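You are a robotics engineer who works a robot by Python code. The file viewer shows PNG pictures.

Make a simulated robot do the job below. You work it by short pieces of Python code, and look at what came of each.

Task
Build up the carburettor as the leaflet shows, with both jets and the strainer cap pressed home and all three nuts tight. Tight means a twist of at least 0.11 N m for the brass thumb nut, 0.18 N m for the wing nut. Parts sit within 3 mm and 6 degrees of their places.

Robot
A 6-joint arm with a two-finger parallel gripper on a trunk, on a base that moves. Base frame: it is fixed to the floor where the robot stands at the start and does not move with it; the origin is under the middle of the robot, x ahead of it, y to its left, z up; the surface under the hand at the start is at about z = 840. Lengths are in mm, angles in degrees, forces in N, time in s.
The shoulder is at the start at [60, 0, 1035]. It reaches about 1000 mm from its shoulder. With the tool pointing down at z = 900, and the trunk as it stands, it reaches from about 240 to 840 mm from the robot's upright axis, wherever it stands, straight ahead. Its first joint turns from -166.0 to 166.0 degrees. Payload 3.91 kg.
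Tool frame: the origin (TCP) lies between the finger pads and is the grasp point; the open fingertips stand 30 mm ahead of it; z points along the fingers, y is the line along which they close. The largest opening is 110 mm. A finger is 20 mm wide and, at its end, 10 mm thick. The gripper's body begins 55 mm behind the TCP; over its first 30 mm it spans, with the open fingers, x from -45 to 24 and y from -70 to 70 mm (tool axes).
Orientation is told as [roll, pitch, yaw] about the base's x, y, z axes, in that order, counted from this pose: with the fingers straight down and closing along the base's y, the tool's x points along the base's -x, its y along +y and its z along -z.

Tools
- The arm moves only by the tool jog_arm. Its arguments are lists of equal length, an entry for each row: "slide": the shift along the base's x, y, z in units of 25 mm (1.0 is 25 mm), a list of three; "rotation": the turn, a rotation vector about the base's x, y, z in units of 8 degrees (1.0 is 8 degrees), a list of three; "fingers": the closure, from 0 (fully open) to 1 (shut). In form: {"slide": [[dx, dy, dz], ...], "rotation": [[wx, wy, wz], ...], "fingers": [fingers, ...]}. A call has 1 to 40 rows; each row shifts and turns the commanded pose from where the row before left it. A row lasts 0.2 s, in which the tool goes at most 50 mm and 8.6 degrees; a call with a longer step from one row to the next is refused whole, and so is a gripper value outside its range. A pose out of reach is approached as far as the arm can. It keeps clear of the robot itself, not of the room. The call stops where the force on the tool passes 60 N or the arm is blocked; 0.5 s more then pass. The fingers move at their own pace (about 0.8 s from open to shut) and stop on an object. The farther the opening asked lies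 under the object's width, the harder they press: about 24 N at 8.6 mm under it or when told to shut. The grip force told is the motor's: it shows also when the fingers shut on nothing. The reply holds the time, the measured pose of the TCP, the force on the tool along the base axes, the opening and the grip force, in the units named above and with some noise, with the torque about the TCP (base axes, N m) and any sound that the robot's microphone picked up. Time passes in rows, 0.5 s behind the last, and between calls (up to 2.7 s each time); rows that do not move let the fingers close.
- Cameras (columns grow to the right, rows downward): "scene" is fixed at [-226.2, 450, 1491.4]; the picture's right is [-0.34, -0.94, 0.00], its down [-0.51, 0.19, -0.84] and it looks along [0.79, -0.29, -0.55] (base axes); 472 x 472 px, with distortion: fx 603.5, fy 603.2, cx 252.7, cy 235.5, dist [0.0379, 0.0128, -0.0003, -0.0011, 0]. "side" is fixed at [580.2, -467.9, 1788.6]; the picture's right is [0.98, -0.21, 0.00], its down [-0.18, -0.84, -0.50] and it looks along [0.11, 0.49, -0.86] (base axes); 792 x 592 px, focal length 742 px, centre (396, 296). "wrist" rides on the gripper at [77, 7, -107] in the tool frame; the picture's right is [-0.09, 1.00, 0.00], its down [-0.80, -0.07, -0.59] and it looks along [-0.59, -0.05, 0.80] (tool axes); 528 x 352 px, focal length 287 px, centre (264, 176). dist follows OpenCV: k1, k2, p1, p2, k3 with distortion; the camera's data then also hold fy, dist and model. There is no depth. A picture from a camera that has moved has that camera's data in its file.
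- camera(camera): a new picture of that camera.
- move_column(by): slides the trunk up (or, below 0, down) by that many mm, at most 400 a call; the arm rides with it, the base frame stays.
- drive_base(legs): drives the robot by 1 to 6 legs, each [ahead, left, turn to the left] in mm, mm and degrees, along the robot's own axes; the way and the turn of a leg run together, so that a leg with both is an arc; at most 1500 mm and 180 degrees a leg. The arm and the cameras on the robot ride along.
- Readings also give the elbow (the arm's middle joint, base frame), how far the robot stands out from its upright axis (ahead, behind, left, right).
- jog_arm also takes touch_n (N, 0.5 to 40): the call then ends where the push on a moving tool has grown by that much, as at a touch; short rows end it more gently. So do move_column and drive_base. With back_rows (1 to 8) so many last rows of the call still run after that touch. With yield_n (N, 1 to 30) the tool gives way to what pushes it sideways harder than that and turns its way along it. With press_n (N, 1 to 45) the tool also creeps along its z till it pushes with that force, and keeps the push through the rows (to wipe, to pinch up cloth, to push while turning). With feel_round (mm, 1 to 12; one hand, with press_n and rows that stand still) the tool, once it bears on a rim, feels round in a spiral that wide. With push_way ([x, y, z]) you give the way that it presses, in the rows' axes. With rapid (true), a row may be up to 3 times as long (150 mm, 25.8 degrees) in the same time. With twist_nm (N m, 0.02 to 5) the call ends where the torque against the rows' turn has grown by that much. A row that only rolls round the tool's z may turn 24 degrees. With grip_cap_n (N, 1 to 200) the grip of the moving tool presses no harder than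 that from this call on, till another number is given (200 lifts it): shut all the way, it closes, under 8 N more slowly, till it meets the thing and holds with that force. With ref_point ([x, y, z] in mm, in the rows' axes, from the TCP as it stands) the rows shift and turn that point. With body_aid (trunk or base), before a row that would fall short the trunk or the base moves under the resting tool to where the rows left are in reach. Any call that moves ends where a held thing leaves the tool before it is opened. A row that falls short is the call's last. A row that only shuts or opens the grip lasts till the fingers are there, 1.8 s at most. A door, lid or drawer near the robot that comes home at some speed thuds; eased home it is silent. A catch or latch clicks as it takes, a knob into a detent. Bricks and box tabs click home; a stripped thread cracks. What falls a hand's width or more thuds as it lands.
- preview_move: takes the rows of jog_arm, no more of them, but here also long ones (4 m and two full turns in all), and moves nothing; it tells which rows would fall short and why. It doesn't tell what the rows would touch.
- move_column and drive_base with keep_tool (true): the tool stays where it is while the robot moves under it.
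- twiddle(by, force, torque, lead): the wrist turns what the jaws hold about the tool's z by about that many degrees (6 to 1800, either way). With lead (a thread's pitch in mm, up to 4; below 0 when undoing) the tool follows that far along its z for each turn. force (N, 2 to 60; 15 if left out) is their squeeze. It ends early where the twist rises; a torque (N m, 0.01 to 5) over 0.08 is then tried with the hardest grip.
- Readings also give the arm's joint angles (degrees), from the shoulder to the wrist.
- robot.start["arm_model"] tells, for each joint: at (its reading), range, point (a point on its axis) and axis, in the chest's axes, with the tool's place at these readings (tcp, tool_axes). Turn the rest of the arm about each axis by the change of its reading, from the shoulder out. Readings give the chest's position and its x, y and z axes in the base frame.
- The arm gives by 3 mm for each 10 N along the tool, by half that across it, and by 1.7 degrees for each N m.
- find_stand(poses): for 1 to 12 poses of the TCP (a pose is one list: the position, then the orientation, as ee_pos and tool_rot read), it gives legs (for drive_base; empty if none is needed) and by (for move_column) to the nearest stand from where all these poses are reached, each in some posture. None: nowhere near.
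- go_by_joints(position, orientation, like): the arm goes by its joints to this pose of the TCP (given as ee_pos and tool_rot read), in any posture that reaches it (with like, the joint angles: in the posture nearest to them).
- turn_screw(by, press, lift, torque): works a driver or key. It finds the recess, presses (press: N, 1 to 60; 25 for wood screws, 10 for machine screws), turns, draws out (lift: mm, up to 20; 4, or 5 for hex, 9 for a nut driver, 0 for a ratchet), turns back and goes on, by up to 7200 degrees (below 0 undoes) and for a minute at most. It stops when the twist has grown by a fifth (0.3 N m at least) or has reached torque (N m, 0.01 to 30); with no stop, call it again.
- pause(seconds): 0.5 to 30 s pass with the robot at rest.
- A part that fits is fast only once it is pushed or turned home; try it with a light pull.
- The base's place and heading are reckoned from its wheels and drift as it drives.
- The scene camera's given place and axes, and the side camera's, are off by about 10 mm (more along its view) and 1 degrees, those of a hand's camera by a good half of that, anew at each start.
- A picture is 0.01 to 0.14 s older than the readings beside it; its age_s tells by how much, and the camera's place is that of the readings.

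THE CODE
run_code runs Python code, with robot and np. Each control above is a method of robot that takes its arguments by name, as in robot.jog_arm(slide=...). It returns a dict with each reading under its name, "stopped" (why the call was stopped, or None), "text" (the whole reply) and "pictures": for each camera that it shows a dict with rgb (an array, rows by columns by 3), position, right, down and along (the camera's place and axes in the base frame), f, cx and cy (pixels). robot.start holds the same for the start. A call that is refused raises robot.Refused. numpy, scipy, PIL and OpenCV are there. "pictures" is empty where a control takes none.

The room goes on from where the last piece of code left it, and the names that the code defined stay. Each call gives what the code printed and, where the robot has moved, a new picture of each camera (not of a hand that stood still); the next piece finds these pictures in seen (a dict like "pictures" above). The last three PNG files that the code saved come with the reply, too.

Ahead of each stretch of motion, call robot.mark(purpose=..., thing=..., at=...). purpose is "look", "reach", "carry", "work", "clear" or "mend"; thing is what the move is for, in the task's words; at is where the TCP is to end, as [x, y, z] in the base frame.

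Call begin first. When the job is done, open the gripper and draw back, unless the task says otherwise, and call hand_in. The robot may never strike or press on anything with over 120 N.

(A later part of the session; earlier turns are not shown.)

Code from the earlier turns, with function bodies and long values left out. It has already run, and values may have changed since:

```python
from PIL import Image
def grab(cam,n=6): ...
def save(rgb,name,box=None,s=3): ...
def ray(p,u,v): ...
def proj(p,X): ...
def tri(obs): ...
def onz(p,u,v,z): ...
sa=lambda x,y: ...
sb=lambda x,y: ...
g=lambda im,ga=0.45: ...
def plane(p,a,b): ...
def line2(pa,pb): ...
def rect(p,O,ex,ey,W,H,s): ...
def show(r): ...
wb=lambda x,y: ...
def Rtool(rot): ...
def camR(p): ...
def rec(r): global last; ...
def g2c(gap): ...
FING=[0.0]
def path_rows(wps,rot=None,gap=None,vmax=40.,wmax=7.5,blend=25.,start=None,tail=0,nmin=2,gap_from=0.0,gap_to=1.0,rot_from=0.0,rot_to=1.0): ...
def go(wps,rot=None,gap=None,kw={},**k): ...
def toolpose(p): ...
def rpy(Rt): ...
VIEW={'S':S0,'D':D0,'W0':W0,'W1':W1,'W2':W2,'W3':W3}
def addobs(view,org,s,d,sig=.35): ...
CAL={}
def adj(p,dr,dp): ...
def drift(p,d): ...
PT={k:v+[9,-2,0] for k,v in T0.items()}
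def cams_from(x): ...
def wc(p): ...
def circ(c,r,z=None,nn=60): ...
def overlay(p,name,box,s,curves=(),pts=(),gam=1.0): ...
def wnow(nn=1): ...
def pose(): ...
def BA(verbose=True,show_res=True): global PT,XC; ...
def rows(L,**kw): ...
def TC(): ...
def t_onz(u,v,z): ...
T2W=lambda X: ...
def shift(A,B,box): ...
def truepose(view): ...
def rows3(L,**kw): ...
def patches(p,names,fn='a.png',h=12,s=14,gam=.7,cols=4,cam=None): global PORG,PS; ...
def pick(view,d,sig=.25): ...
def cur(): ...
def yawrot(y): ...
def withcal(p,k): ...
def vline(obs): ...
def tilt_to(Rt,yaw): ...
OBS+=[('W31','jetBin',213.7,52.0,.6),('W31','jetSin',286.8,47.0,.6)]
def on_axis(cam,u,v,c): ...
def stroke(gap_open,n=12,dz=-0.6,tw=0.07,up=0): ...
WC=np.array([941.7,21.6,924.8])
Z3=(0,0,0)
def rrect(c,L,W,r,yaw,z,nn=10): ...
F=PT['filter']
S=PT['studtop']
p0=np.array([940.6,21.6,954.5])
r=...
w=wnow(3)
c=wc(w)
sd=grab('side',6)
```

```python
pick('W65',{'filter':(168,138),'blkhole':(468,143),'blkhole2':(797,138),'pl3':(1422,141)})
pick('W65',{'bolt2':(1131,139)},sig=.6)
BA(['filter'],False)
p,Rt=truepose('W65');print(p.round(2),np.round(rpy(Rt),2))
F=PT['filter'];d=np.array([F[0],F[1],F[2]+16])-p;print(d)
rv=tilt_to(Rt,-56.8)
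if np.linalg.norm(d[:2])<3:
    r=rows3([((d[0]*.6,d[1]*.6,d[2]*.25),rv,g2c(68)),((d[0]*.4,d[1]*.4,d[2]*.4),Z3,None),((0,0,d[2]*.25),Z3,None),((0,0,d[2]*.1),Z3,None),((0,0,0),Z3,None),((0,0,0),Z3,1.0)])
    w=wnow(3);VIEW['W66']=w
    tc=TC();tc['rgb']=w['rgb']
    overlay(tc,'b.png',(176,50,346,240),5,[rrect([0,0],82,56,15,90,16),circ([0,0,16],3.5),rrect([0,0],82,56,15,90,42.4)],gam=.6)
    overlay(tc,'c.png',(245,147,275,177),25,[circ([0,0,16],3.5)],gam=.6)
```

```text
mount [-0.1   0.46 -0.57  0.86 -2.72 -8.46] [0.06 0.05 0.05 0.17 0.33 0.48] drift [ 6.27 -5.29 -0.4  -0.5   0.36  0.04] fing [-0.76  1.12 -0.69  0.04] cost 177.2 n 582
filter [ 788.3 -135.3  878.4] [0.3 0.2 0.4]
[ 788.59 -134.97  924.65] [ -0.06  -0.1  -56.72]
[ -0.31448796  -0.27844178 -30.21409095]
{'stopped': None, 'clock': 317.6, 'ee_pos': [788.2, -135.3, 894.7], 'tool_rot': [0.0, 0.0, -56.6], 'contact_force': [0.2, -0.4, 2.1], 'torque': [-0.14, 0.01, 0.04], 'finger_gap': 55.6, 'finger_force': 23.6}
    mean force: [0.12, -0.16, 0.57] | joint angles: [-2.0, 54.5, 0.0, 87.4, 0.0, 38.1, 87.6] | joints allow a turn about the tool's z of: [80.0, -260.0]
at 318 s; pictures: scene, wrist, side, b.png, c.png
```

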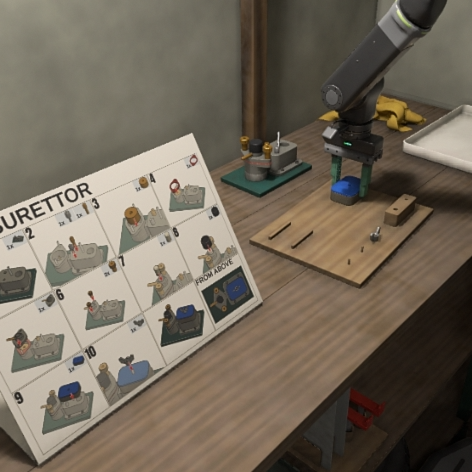

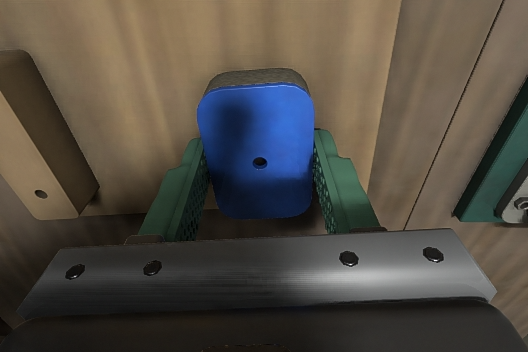

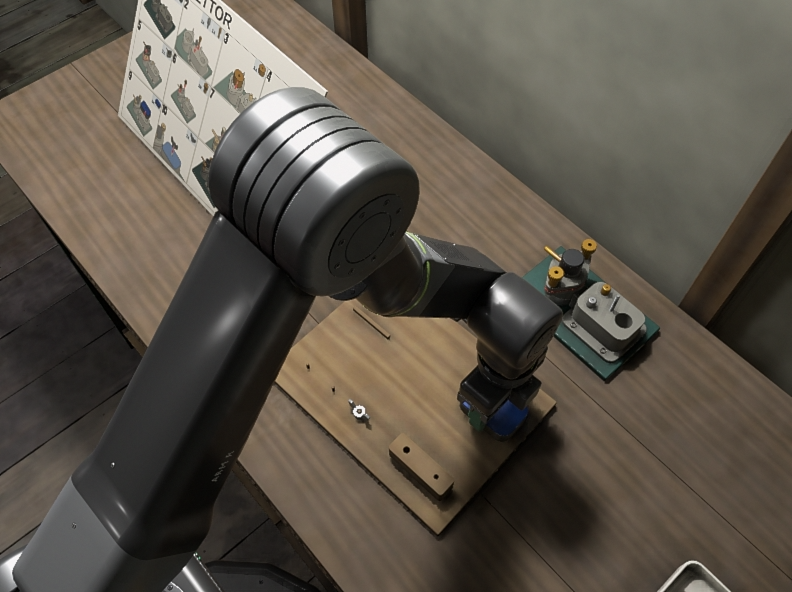

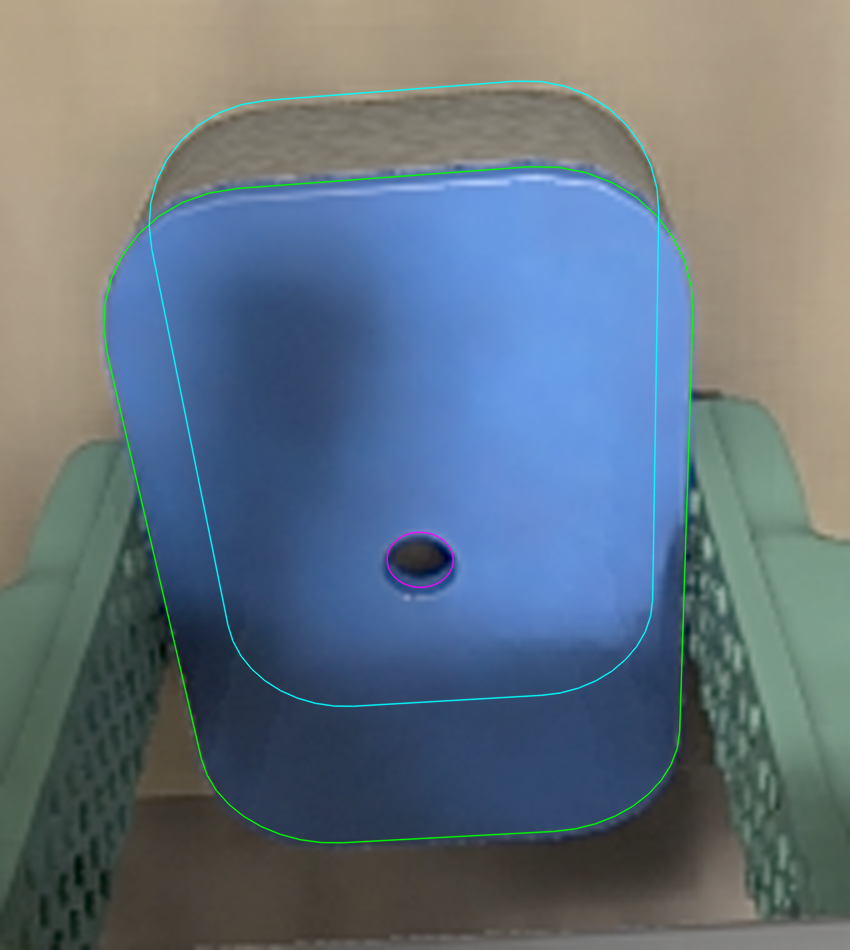

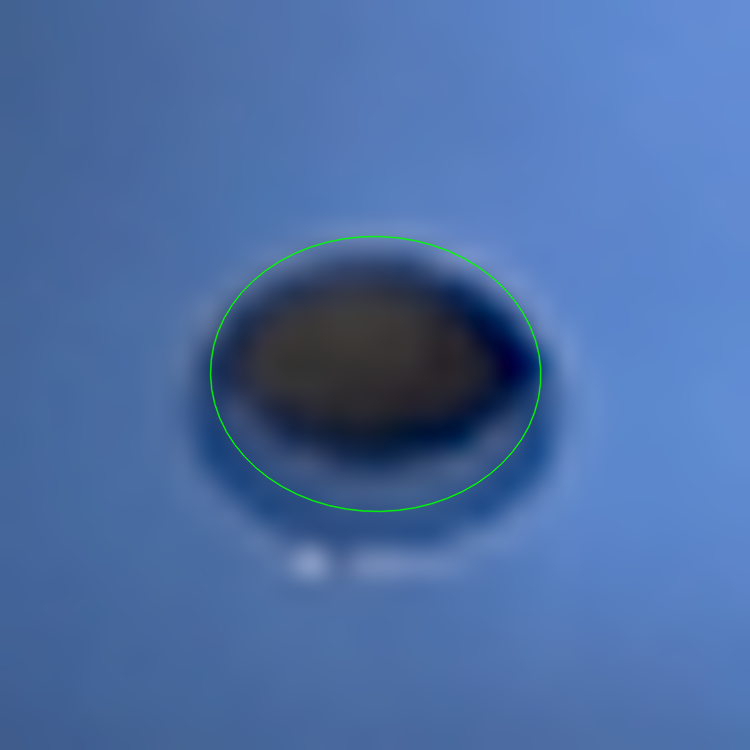

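```python
robot.mark(purpose='carry',thing='air filter',at=[979.5,-48,941])
HX=np.array([-0.6,0.0,16.0])
p0=np.array([788.3,-135.3,894.5])
S=PT['studtop'];tgt=np.array([S[0]-0.3,S[1]+0.5])
r=go([[788.3,-135.3,935],[880,-93,992],[tgt[0],tgt[1],1000],[tgt[0],tgt[1],963]],start=p0,rot=[0,0,-61.4],blend=16,tail=1)
w=wnow(3);VIEW['W67']=w
pose()
patches(w,['bolt1','bolt2','pl3','nutNtop','nutFtop'],h=12,s=13,cols=5)
c=wc(w);c['rgb']=w['rgb']
overlay(c,'b.png',(120,0,420,240),4,[rrect(S,87,60,15,28.6,899),circ(WC,13.7,938.3),circ(PT['nutNtop'],9.5),circ(PT['nutFtop'],9.5)],gam=.6)
```

```text
{'stopped': None, 'clock': 320.1, 'ee_pos': [980.1, -46.3, 962.6], 'tool_rot': [-0.1, 0.4, -61.2], 'contact_force': [0.6, -0.3, -0.5], 'torque': [0.01, 0.0, -0.02], 'finger_gap': 55.6, 'finger_force': 24.2}
    joint angles: [-0.1, 69.5, 0.0, 37.1, 0.4, 73.5, 90.1] | joints allow a turn about the tool's z of: [80.0, -260.0]
   pose [979.3  -46.2  962.05] [ -0.08   0.32 -61.27]
at 320 s; pictures: scene, wrist, side, a.png, b.png
```

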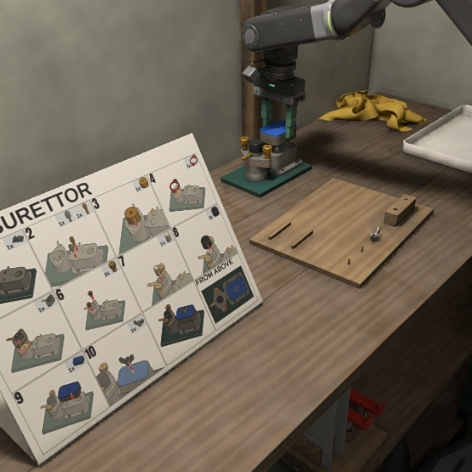

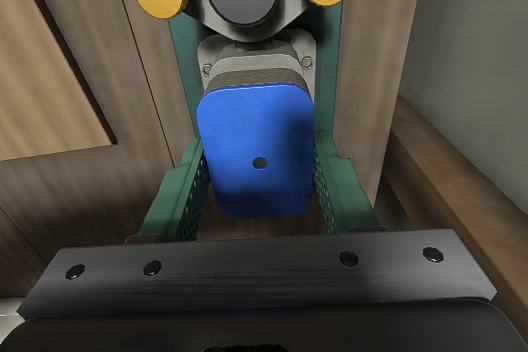

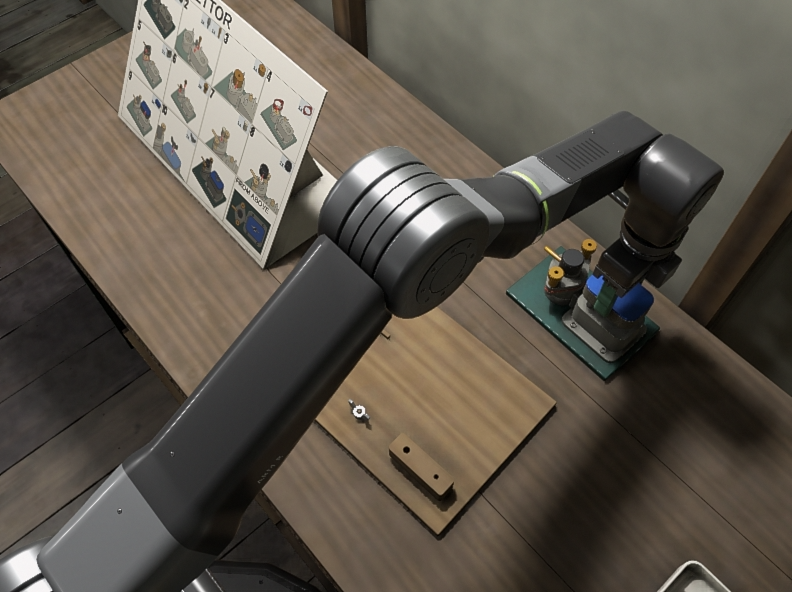

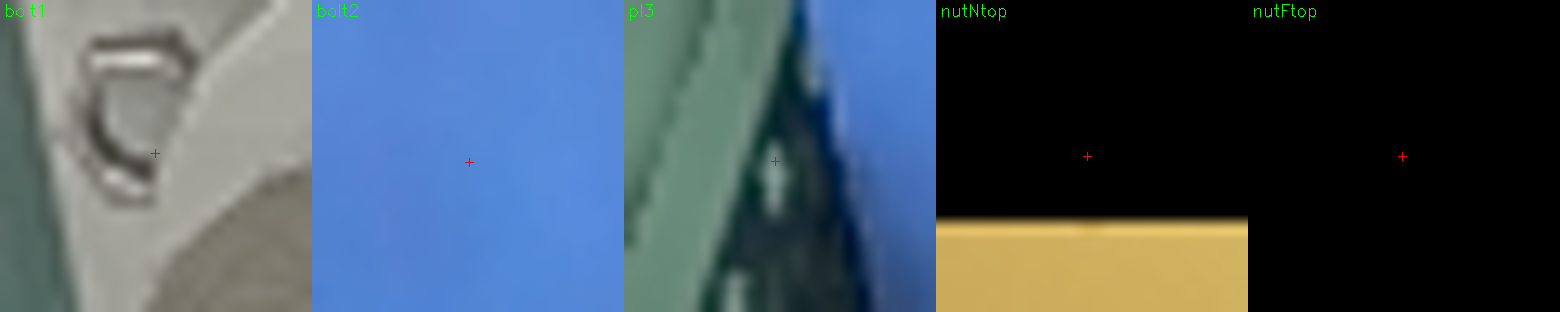

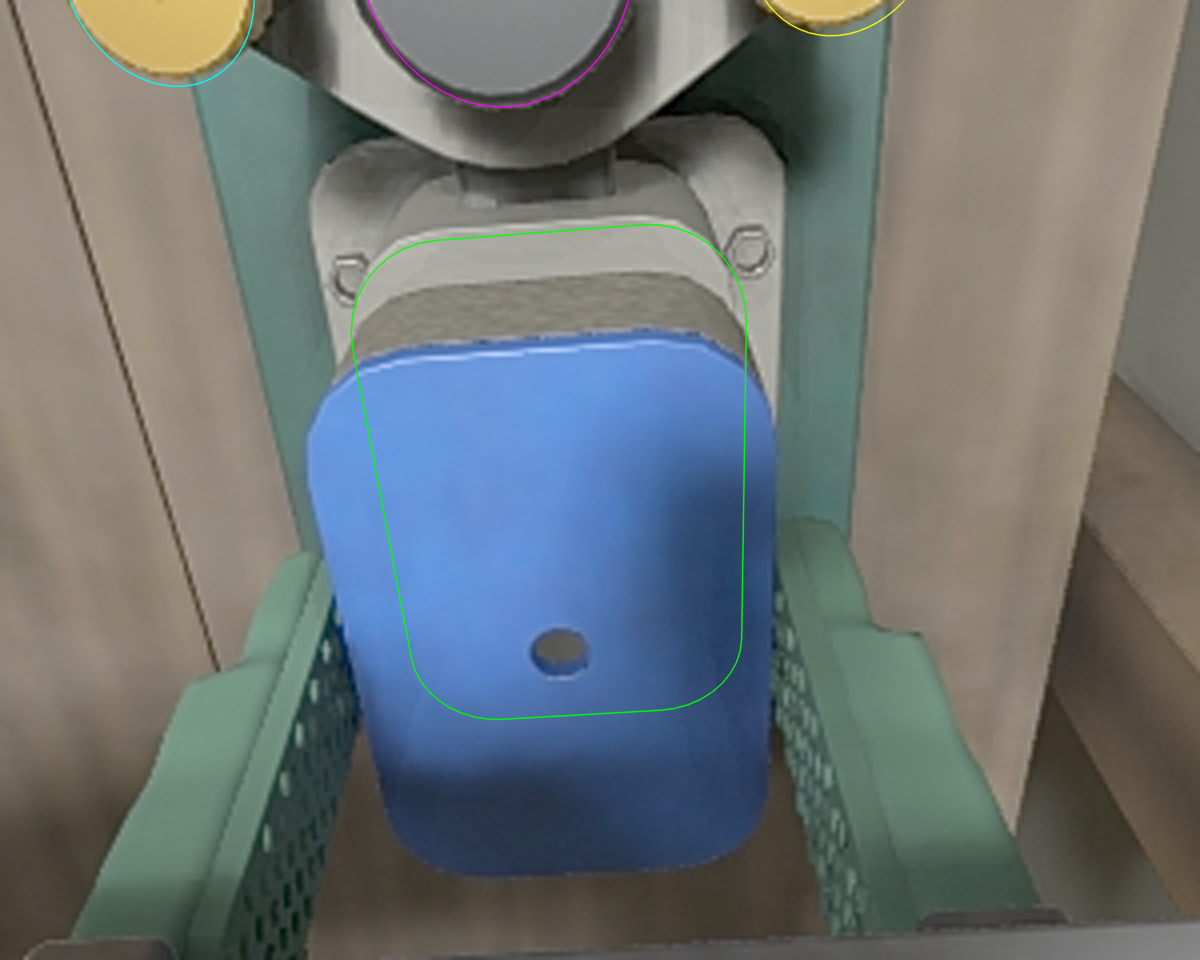

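```python
pick('W67',{'bolt1':(137,118)},sig=.4)
c=wc(w)
for k,dd in (('nutNtop',(-0.5,-3.1)),('nutFtop',(-0.8,-3.2))):
    u,v=proj(c,PT[k])[0];OBS.append(('W67',k,u+dd[0],v+dd[1],.4))
BA(False,False)
p,Rt=truepose('W67');print(p.round(2),np.round(rpy(Rt),2),T2W(HX).round(2),PT['studtop'].round(2))
c=dict(CAL['W67']);c['rgb']=w['rgb']
overlay(c,'b.png',(130,0,360,80),7,[rrect(S,87,60,15,28.6,899),circ(WC,13.7,938.3),circ(PT['nutNtop'],9.5),circ(PT['nutFtop'],9.5)],pts=[PT['bolt1'],PT['bolt1']+71*np.array([.878,.479,0])],gam=.8)
patches(w,['bolt1','tray_c4'],h=12,s=13,cols=2,cam=c)
sd=grab('side',8);cd=dict(CAL['D']);cd['rgb']=sd['rgb']
Hc=T2W(HX)
overlay(cd,'c.png',(570,260,670,360),10,[rrect(Hc,82,56,15,28.7,Hc[2]),rrect(S,87,60,15,28.6,899)],pts=[PT['bolt1'],PT['bolt2']],gam=.7)
```

```text
mount [-0.12  0.47 -0.56  0.82 -2.75 -8.53] [0.06 0.05 0.05 0.17 0.33 0.48] drift [ 6.14 -5.48 -0.4  -0.55  0.27  0.04] fing [-0.77  1.1  -0.75  0.08] cost 180.8 n 588
[979.6  -46.85 962.14] [-5.000e-02  2.500e-01 -6.124e+01] [979.85 -47.32 946.14] [979.56 -48.35 935.37]
at 320 s; pictures: b.png, a.png, c.png
```

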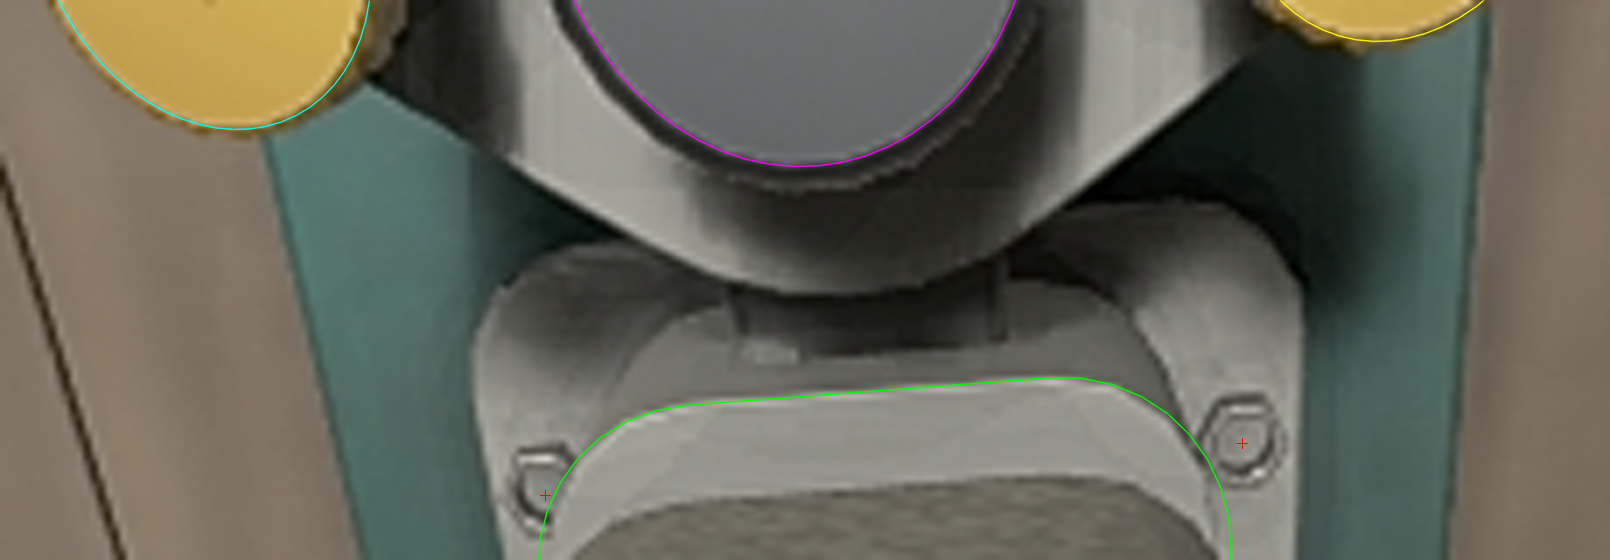

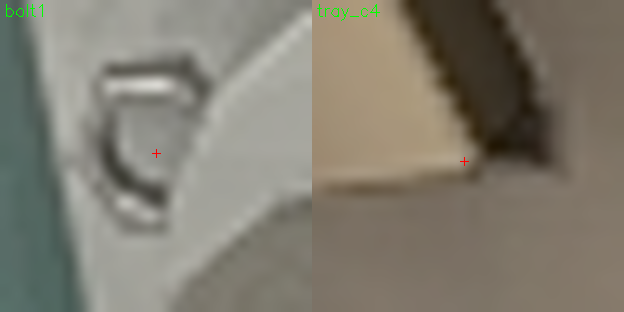

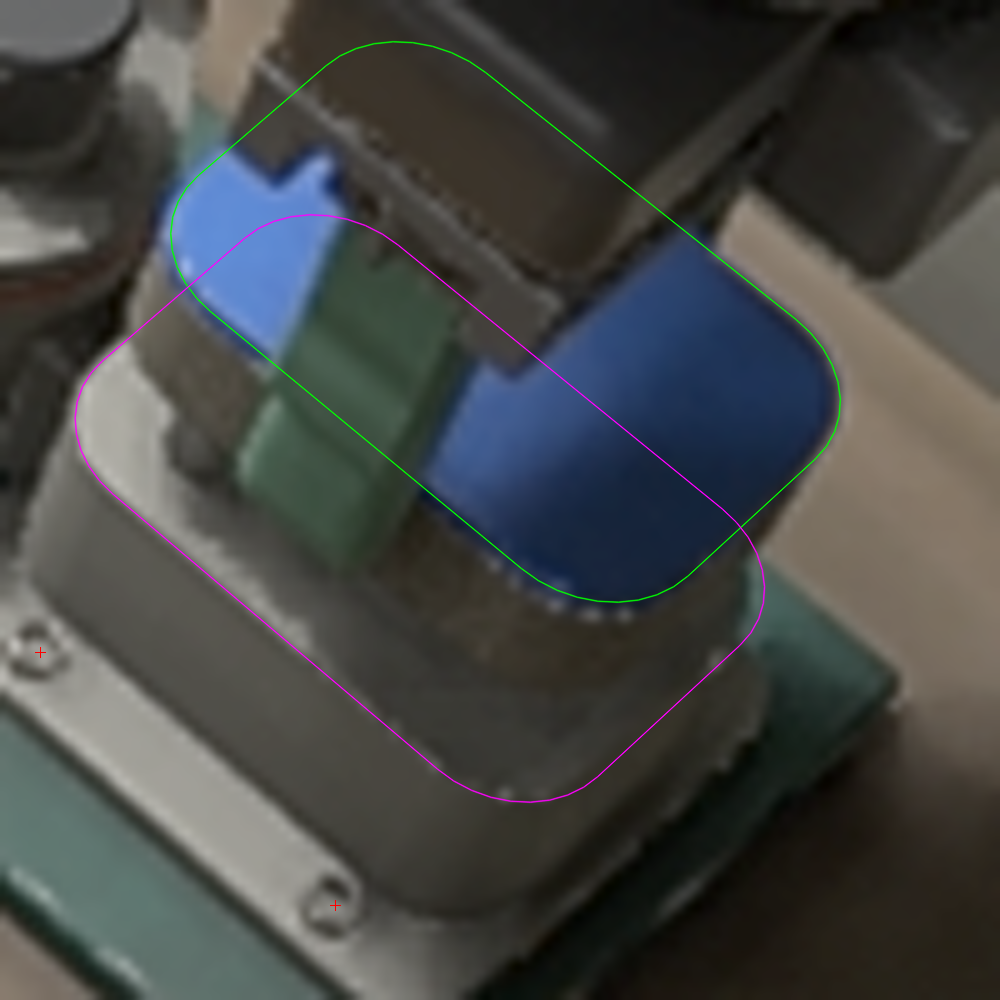

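```python
rv=tilt_to(Rt,-61.4)
r=rows3([((-0.25,-1.1,-3.5),rv,None),((0,0,-3.5),Z3,None),((0,0,-3),Z3,None),((0,0,-3),Z3,None),((0,0,-3),Z3,None),((0,0,-2.5),Z3,None),((0,0,-1.5),Z3,None),((0,0,-1.5),Z3,None),((0,0,-1.5),Z3,None)],touch_n=3)
w=wnow(3);VIEW['W68']=w
pose()
c=wc(w);c['rgb']=w['rgb']
overlay(c,'b.png',(120,0,420,240),4,[rrect(S,87,60,15,28.6,899),circ(WC,13.7,938.3),circ(S,2.5)],gam=.6)
sd=grab('side',8);cd=dict(CAL['D']);cd['rgb']=sd['rgb']
overlay(cd,'c.png',(570,260,670,360),10,[rrect(S,82,56,15,28.6,925.4),rrect(S,87,60,15,28.6,899)],pts=[PT['bolt1'],PT['bolt2']],gam=.7)
```

```text
{'stopped': None, 'clock': 322.1, 'ee_pos': [978.1, -48.5, 939.4], 'tool_rot': [0.1, 0.0, -61.2], 'contact_force': [0.4, -0.1, -0.4], 'torque': [-0.03, -0.03, -0.01], 'finger_gap': 55.6, 'finger_force': 24.1}
    joint angles: [-0.1, 70.7, 0.0, 38.5, 0.0, 70.6, 90.3] | joints allow a turn about the tool's z of: [80.0, -260.0]
   pose [978.02 -48.37 940.01] [ 2.100e-01 -3.000e-02 -6.134e+01]
at 322 s; pictures: scene, wrist, side, b.png, c.png
```

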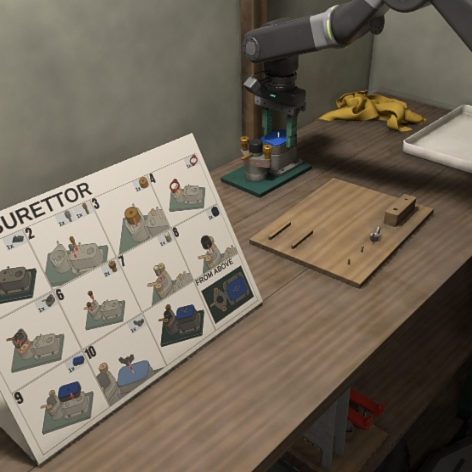

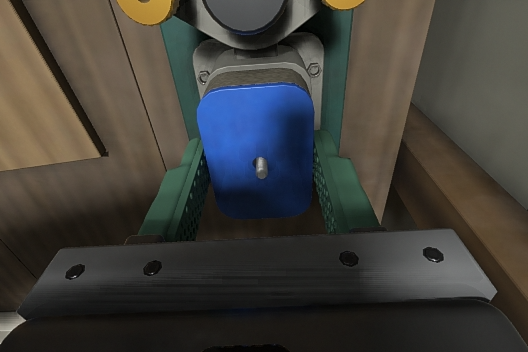

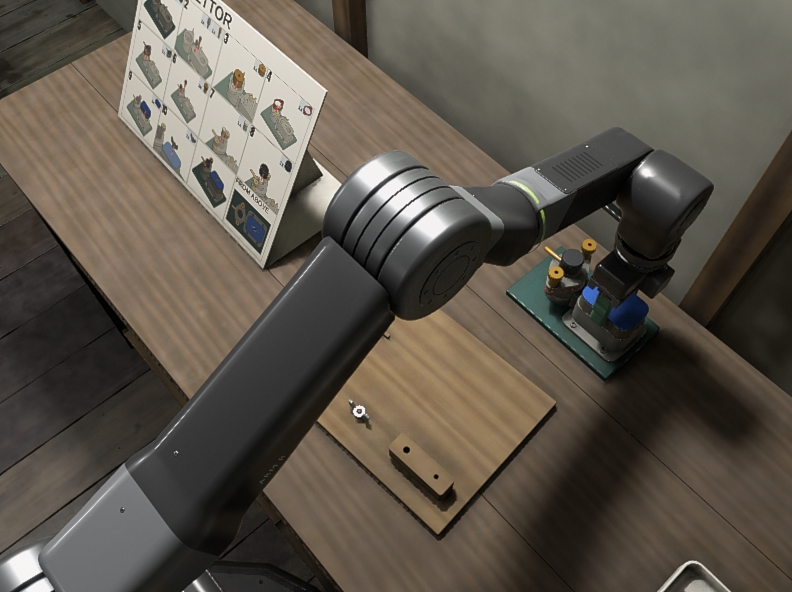

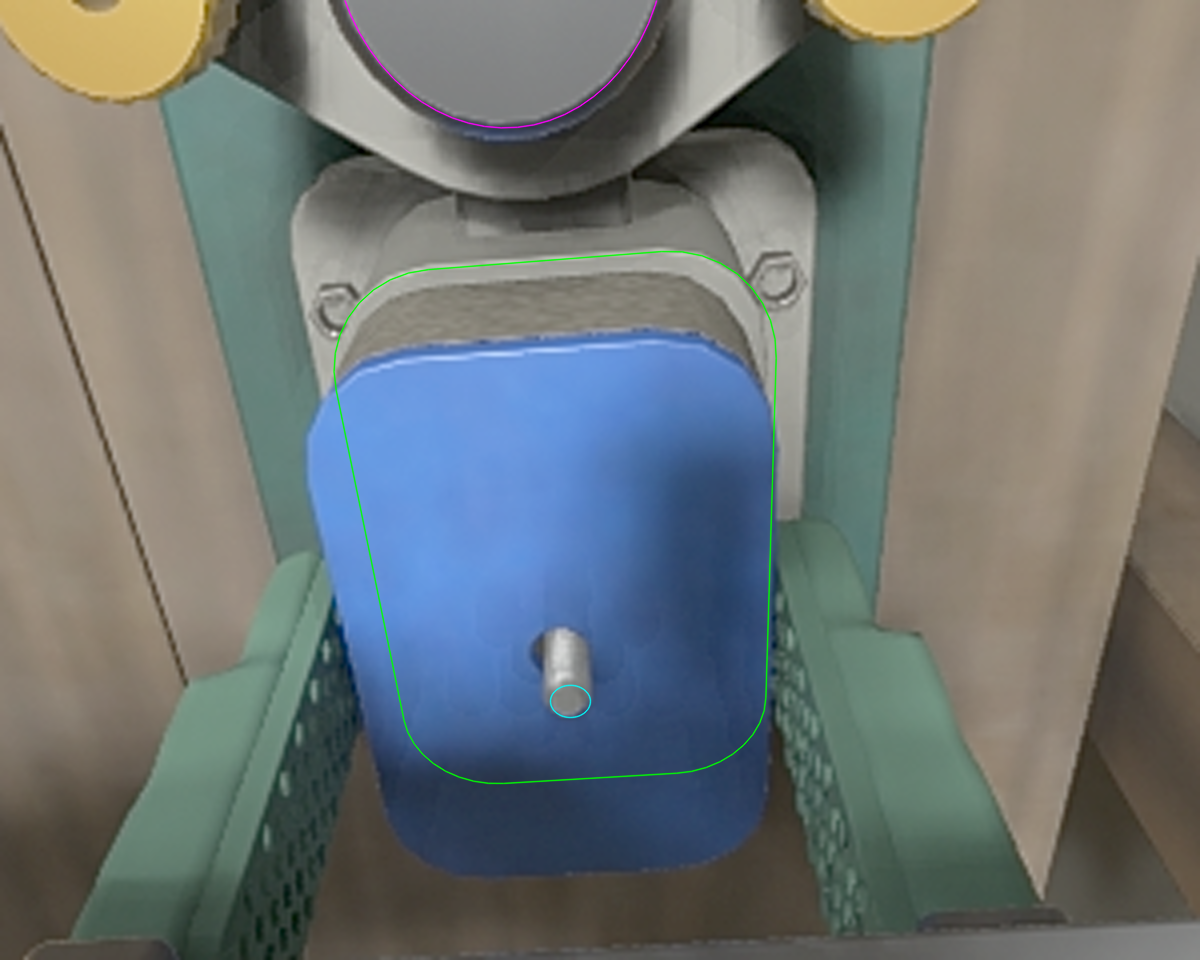

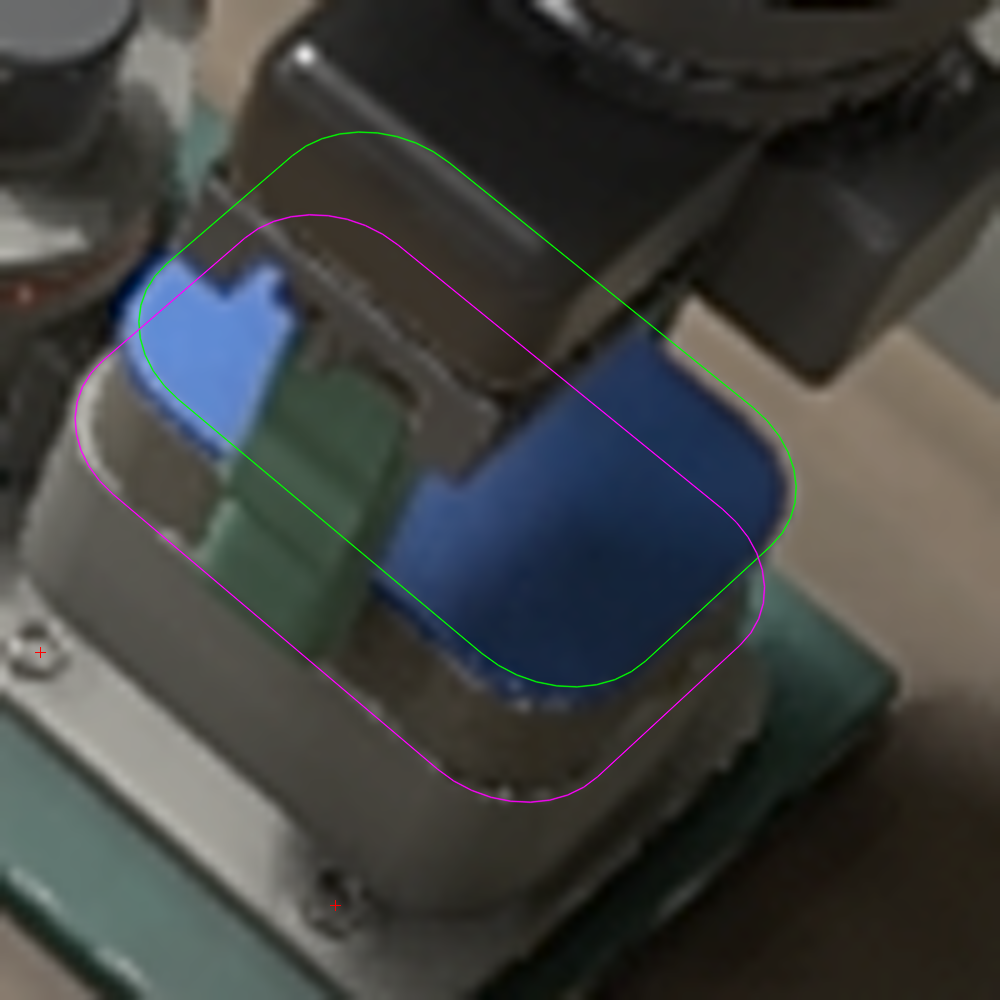

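```python
r=rows([(0.65,0.35,-1,0,None),(0,0,-1,0,None),(0,0,-1,0,None),(0,0,-1,0,None),(0,0,-1,0,None)],touch_n=2.5)
w=wnow(3);VIEW['W69']=w
pose()
c=wc(w);c['rgb']=w['rgb']
overlay(c,'b.png',(120,0,420,240),4,[rrect(S,87,60,15,28.6,899),circ(WC,13.7,938.3),circ(S,2.5)],gam=.6)
# wing nut shape from earlier views
ims=[]
for vn in ['W53','W54']:
    c=dict(CAL.get(vn) or wc(VIEW[vn]));c['rgb']=VIEW[vn]['rgb'];u,v=proj(c,PT['wing'])[0].astype(int)
    overlay(c,'a.png',(u-45,v-30,u+45,v+25),12,[circ(PT['wing'],8),circ(PT['wing'],8,852)],pts=[PT['wingL'],PT['wingR']],gam=.45);ims.append(np.array(Image.open('a.png')))
Image.fromarray(np.vstack(ims)).save('a.png')
```

```text
{'stopped': "stopped in row 3: the force on the tool changed by as much as was asked; the commanded pose now lies on the row's line, as far along as the tool got", 'clock': 323.1, 'ee_pos': [979.3, -47.9, 938.7], 'tool_rot': [0.0, 0.0, -61.2], 'contact_force': [0.1, -0.4, 0.3], 'torque': [-0.07, -0.01, 0.03], 'finger_gap': 55.6, 'finger_force': 23.6}
    joint angles: [-0.1, 70.8, 0.0, 38.2, 0.0, 70.8, 90.3] | joints allow a turn about the tool's z of: [80.0, -260.0] | stopped in row 3: the force on the tool changed by as much as was asked; the commanded pose now lies on the row's line, as far along as the tool got
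   pose [979.23 -47.86 938.45] [  0.13  -0.   -61.19]
at 323 s; pictures: scene, wrist, side, b.png, a.png
```

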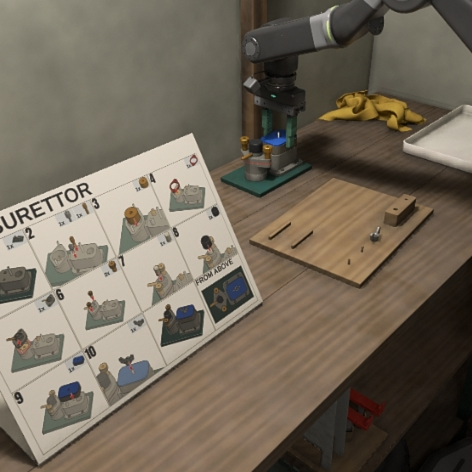

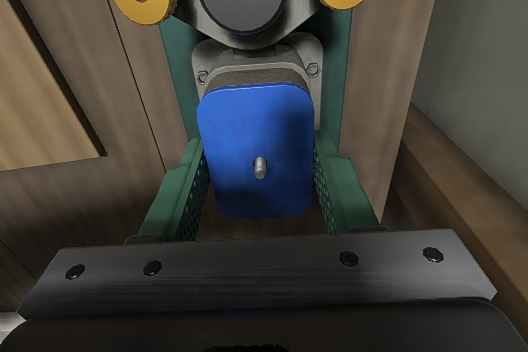

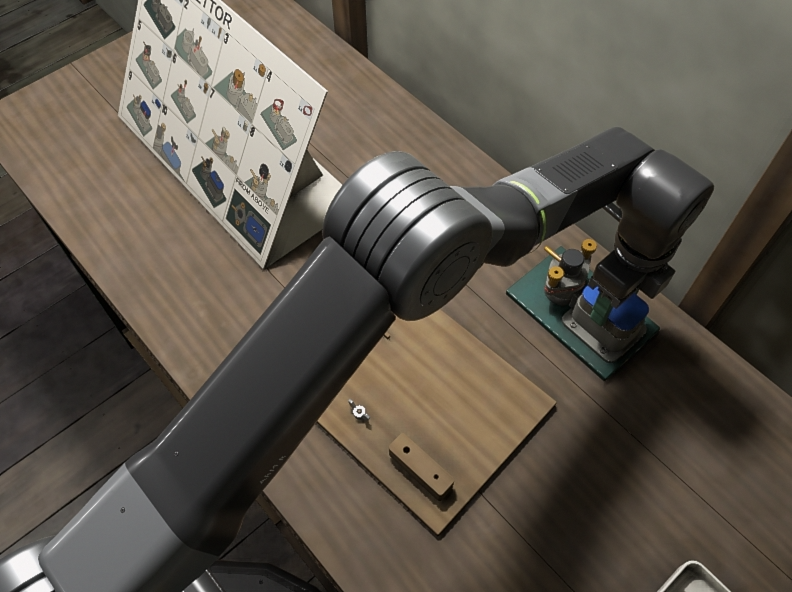

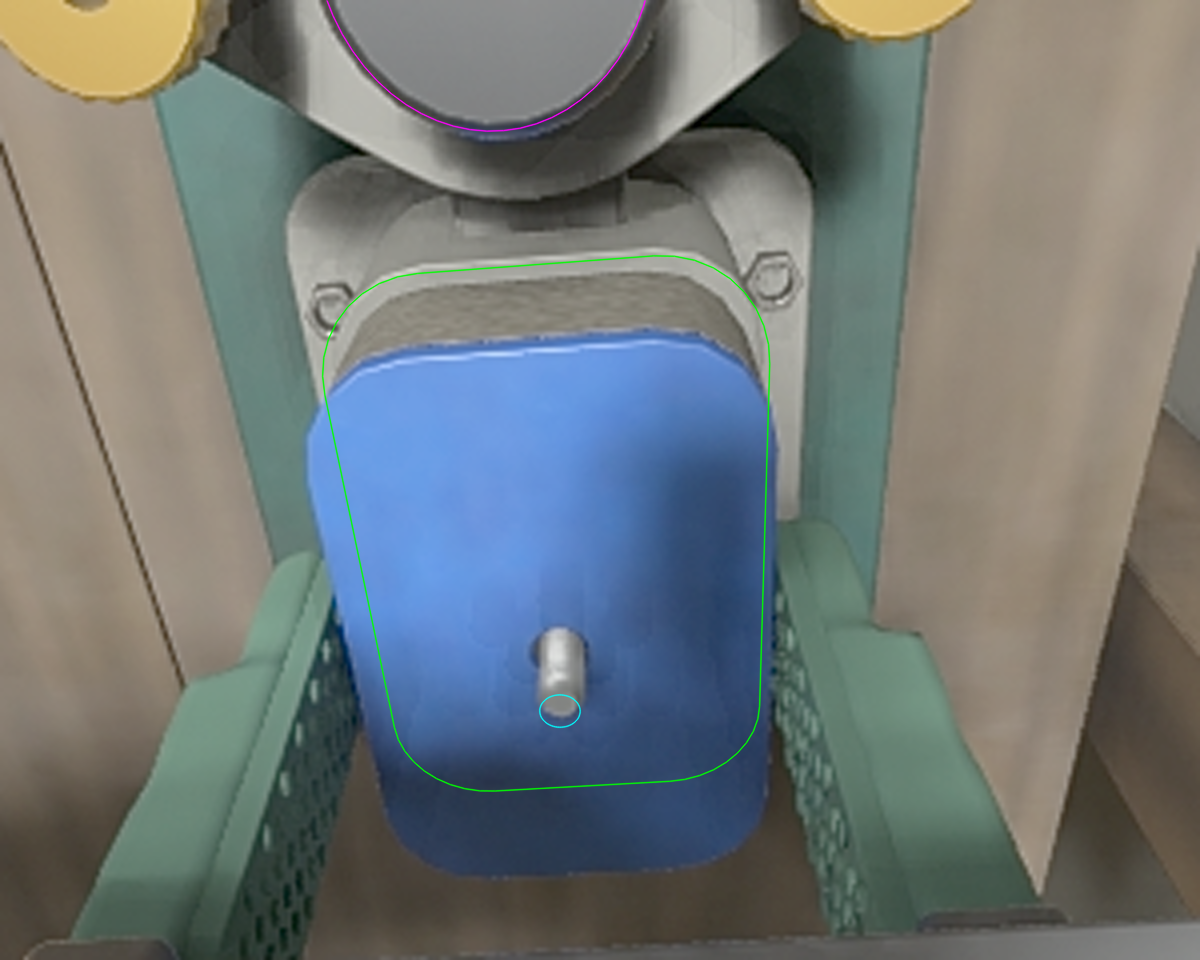

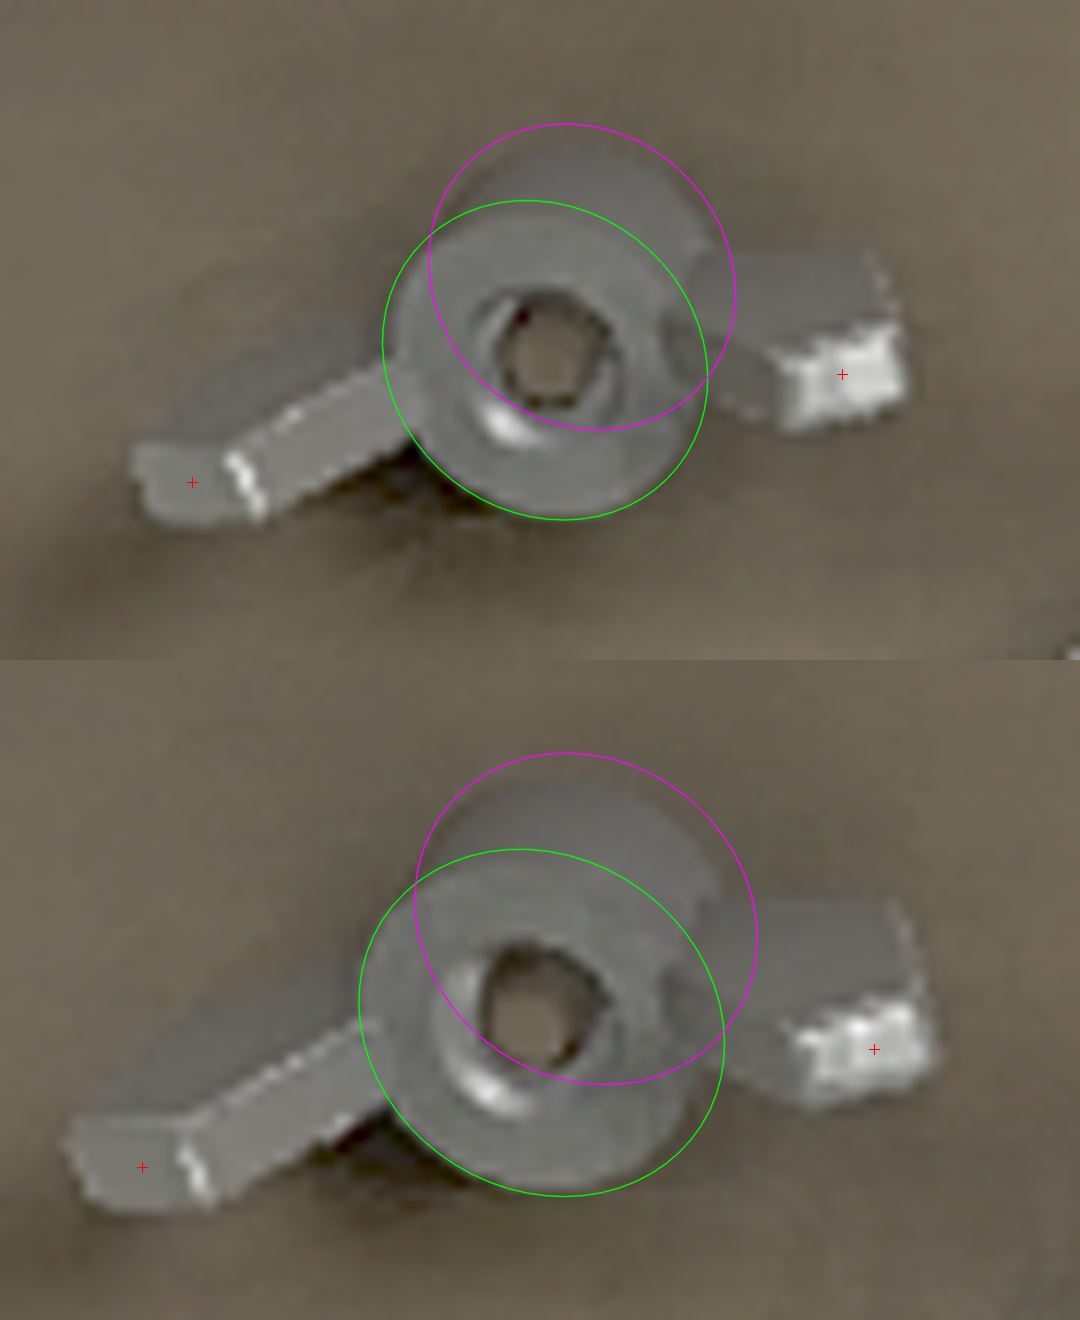

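```python
robot.mark(purpose='clear',thing='air filter',at=[979,-48,985])
r=rows([(0,0,0,0,g2c(68))])
w=wnow(3);VIEW['W70']=w
robot.mark(purpose='reach',thing='wing nut',at=[615,-100,886])
p0=np.array([979.3,-47.9,939.0])
Wn=PT['wing']
rr=path_rows([[979.3,-47.9,985],[680,-90,965],[Wn[0],Wn[1],918]],rot=None,gap=30,start=p0,blend=28,nmin=27,gap_from=.2,gap_to=.7,tail=1)
N=len(rr['slide'])-1
r0=cur()[1];tot=123.5-r0[2]
# turn counter-clockwise once the fingers are above the filter
wt=np.zeros(N);wt[3:]=1;wt[3]=.4;wt[4]=.8;wt[-1]=.4;wt[-2]=.8
wt=wt/wt.sum()*tot;print(N,wt.max(),np.cumsum(np.array(rr['slide'])[:6,2])*25)
for i in range(N): rr['rotation'][i]=[0,0,float(wt[i]/8)]
print(robot.preview_move(**rr)['text'])
r=rec(robot.jog_arm(**rr));FING[0]=rr['fingers'][-1];show(r)
w=wnow(3);VIEW['W71']=w
pose()
patches(w,['wing','wingL','wingR','blkhole','blkhole2','tray_c2','tray_c3','tray_c1'],h=16,s=10)
sd=grab('side',8);cd=dict(CAL['D']);cd['rgb']=sd['rgb']
overlay(cd,'c.png',(540,230,670,360),8,[rrect(S,82,56,15,28.6,924.5),circ(S,2.5)],gam=.7)
```

```text
{'stopped': None, 'clock': 323.9, 'ee_pos': [979.0, -48.1, 938.9], 'tool_rot': [0.0, 0.0, -61.2], 'contact_force': [-0.6, -0.2, -0.7], 'torque': [-0.02, -0.01, 0.02], 'finger_gap': 67.4, 'finger_force': 0.1}
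    mean force: [0.0, -0.17, -0.34] | joint angles: [-0.1, 70.8, 0.0, 38.3, 0.0, 70.8, 90.3] | joints allow a turn about the tool's z of: [80.0, -260.0]
27 8.245161218463695 [ 4.74955084 16.28417432 32.82368685 43.13921686 43.84904827 42.72905708]
every row is in reach
{'stopped': None, 'clock': 329.6, 'ee_pos': [613.8, -101.0, 918.4], 'tool_rot': [0.2, 0.0, 123.1], 'contact_force': [-0.7, -0.3, -0.2], 'torque': [0.01, 0.0, 0.02], 'finger_gap': 30.5, 'finger_force': 0.1}
    joint angles: [-19.9, 43.5, 0.0, 110.4, 0.3, 26.3, -74.6] | joints allow a turn about the tool's z of: [240.0, -100.0]
   pose [ 615.07 -100.14  918.73] [  0.3   -0.14 123.27]
at 330 s; pictures: scene, wrist, side, a.png, c.png
```

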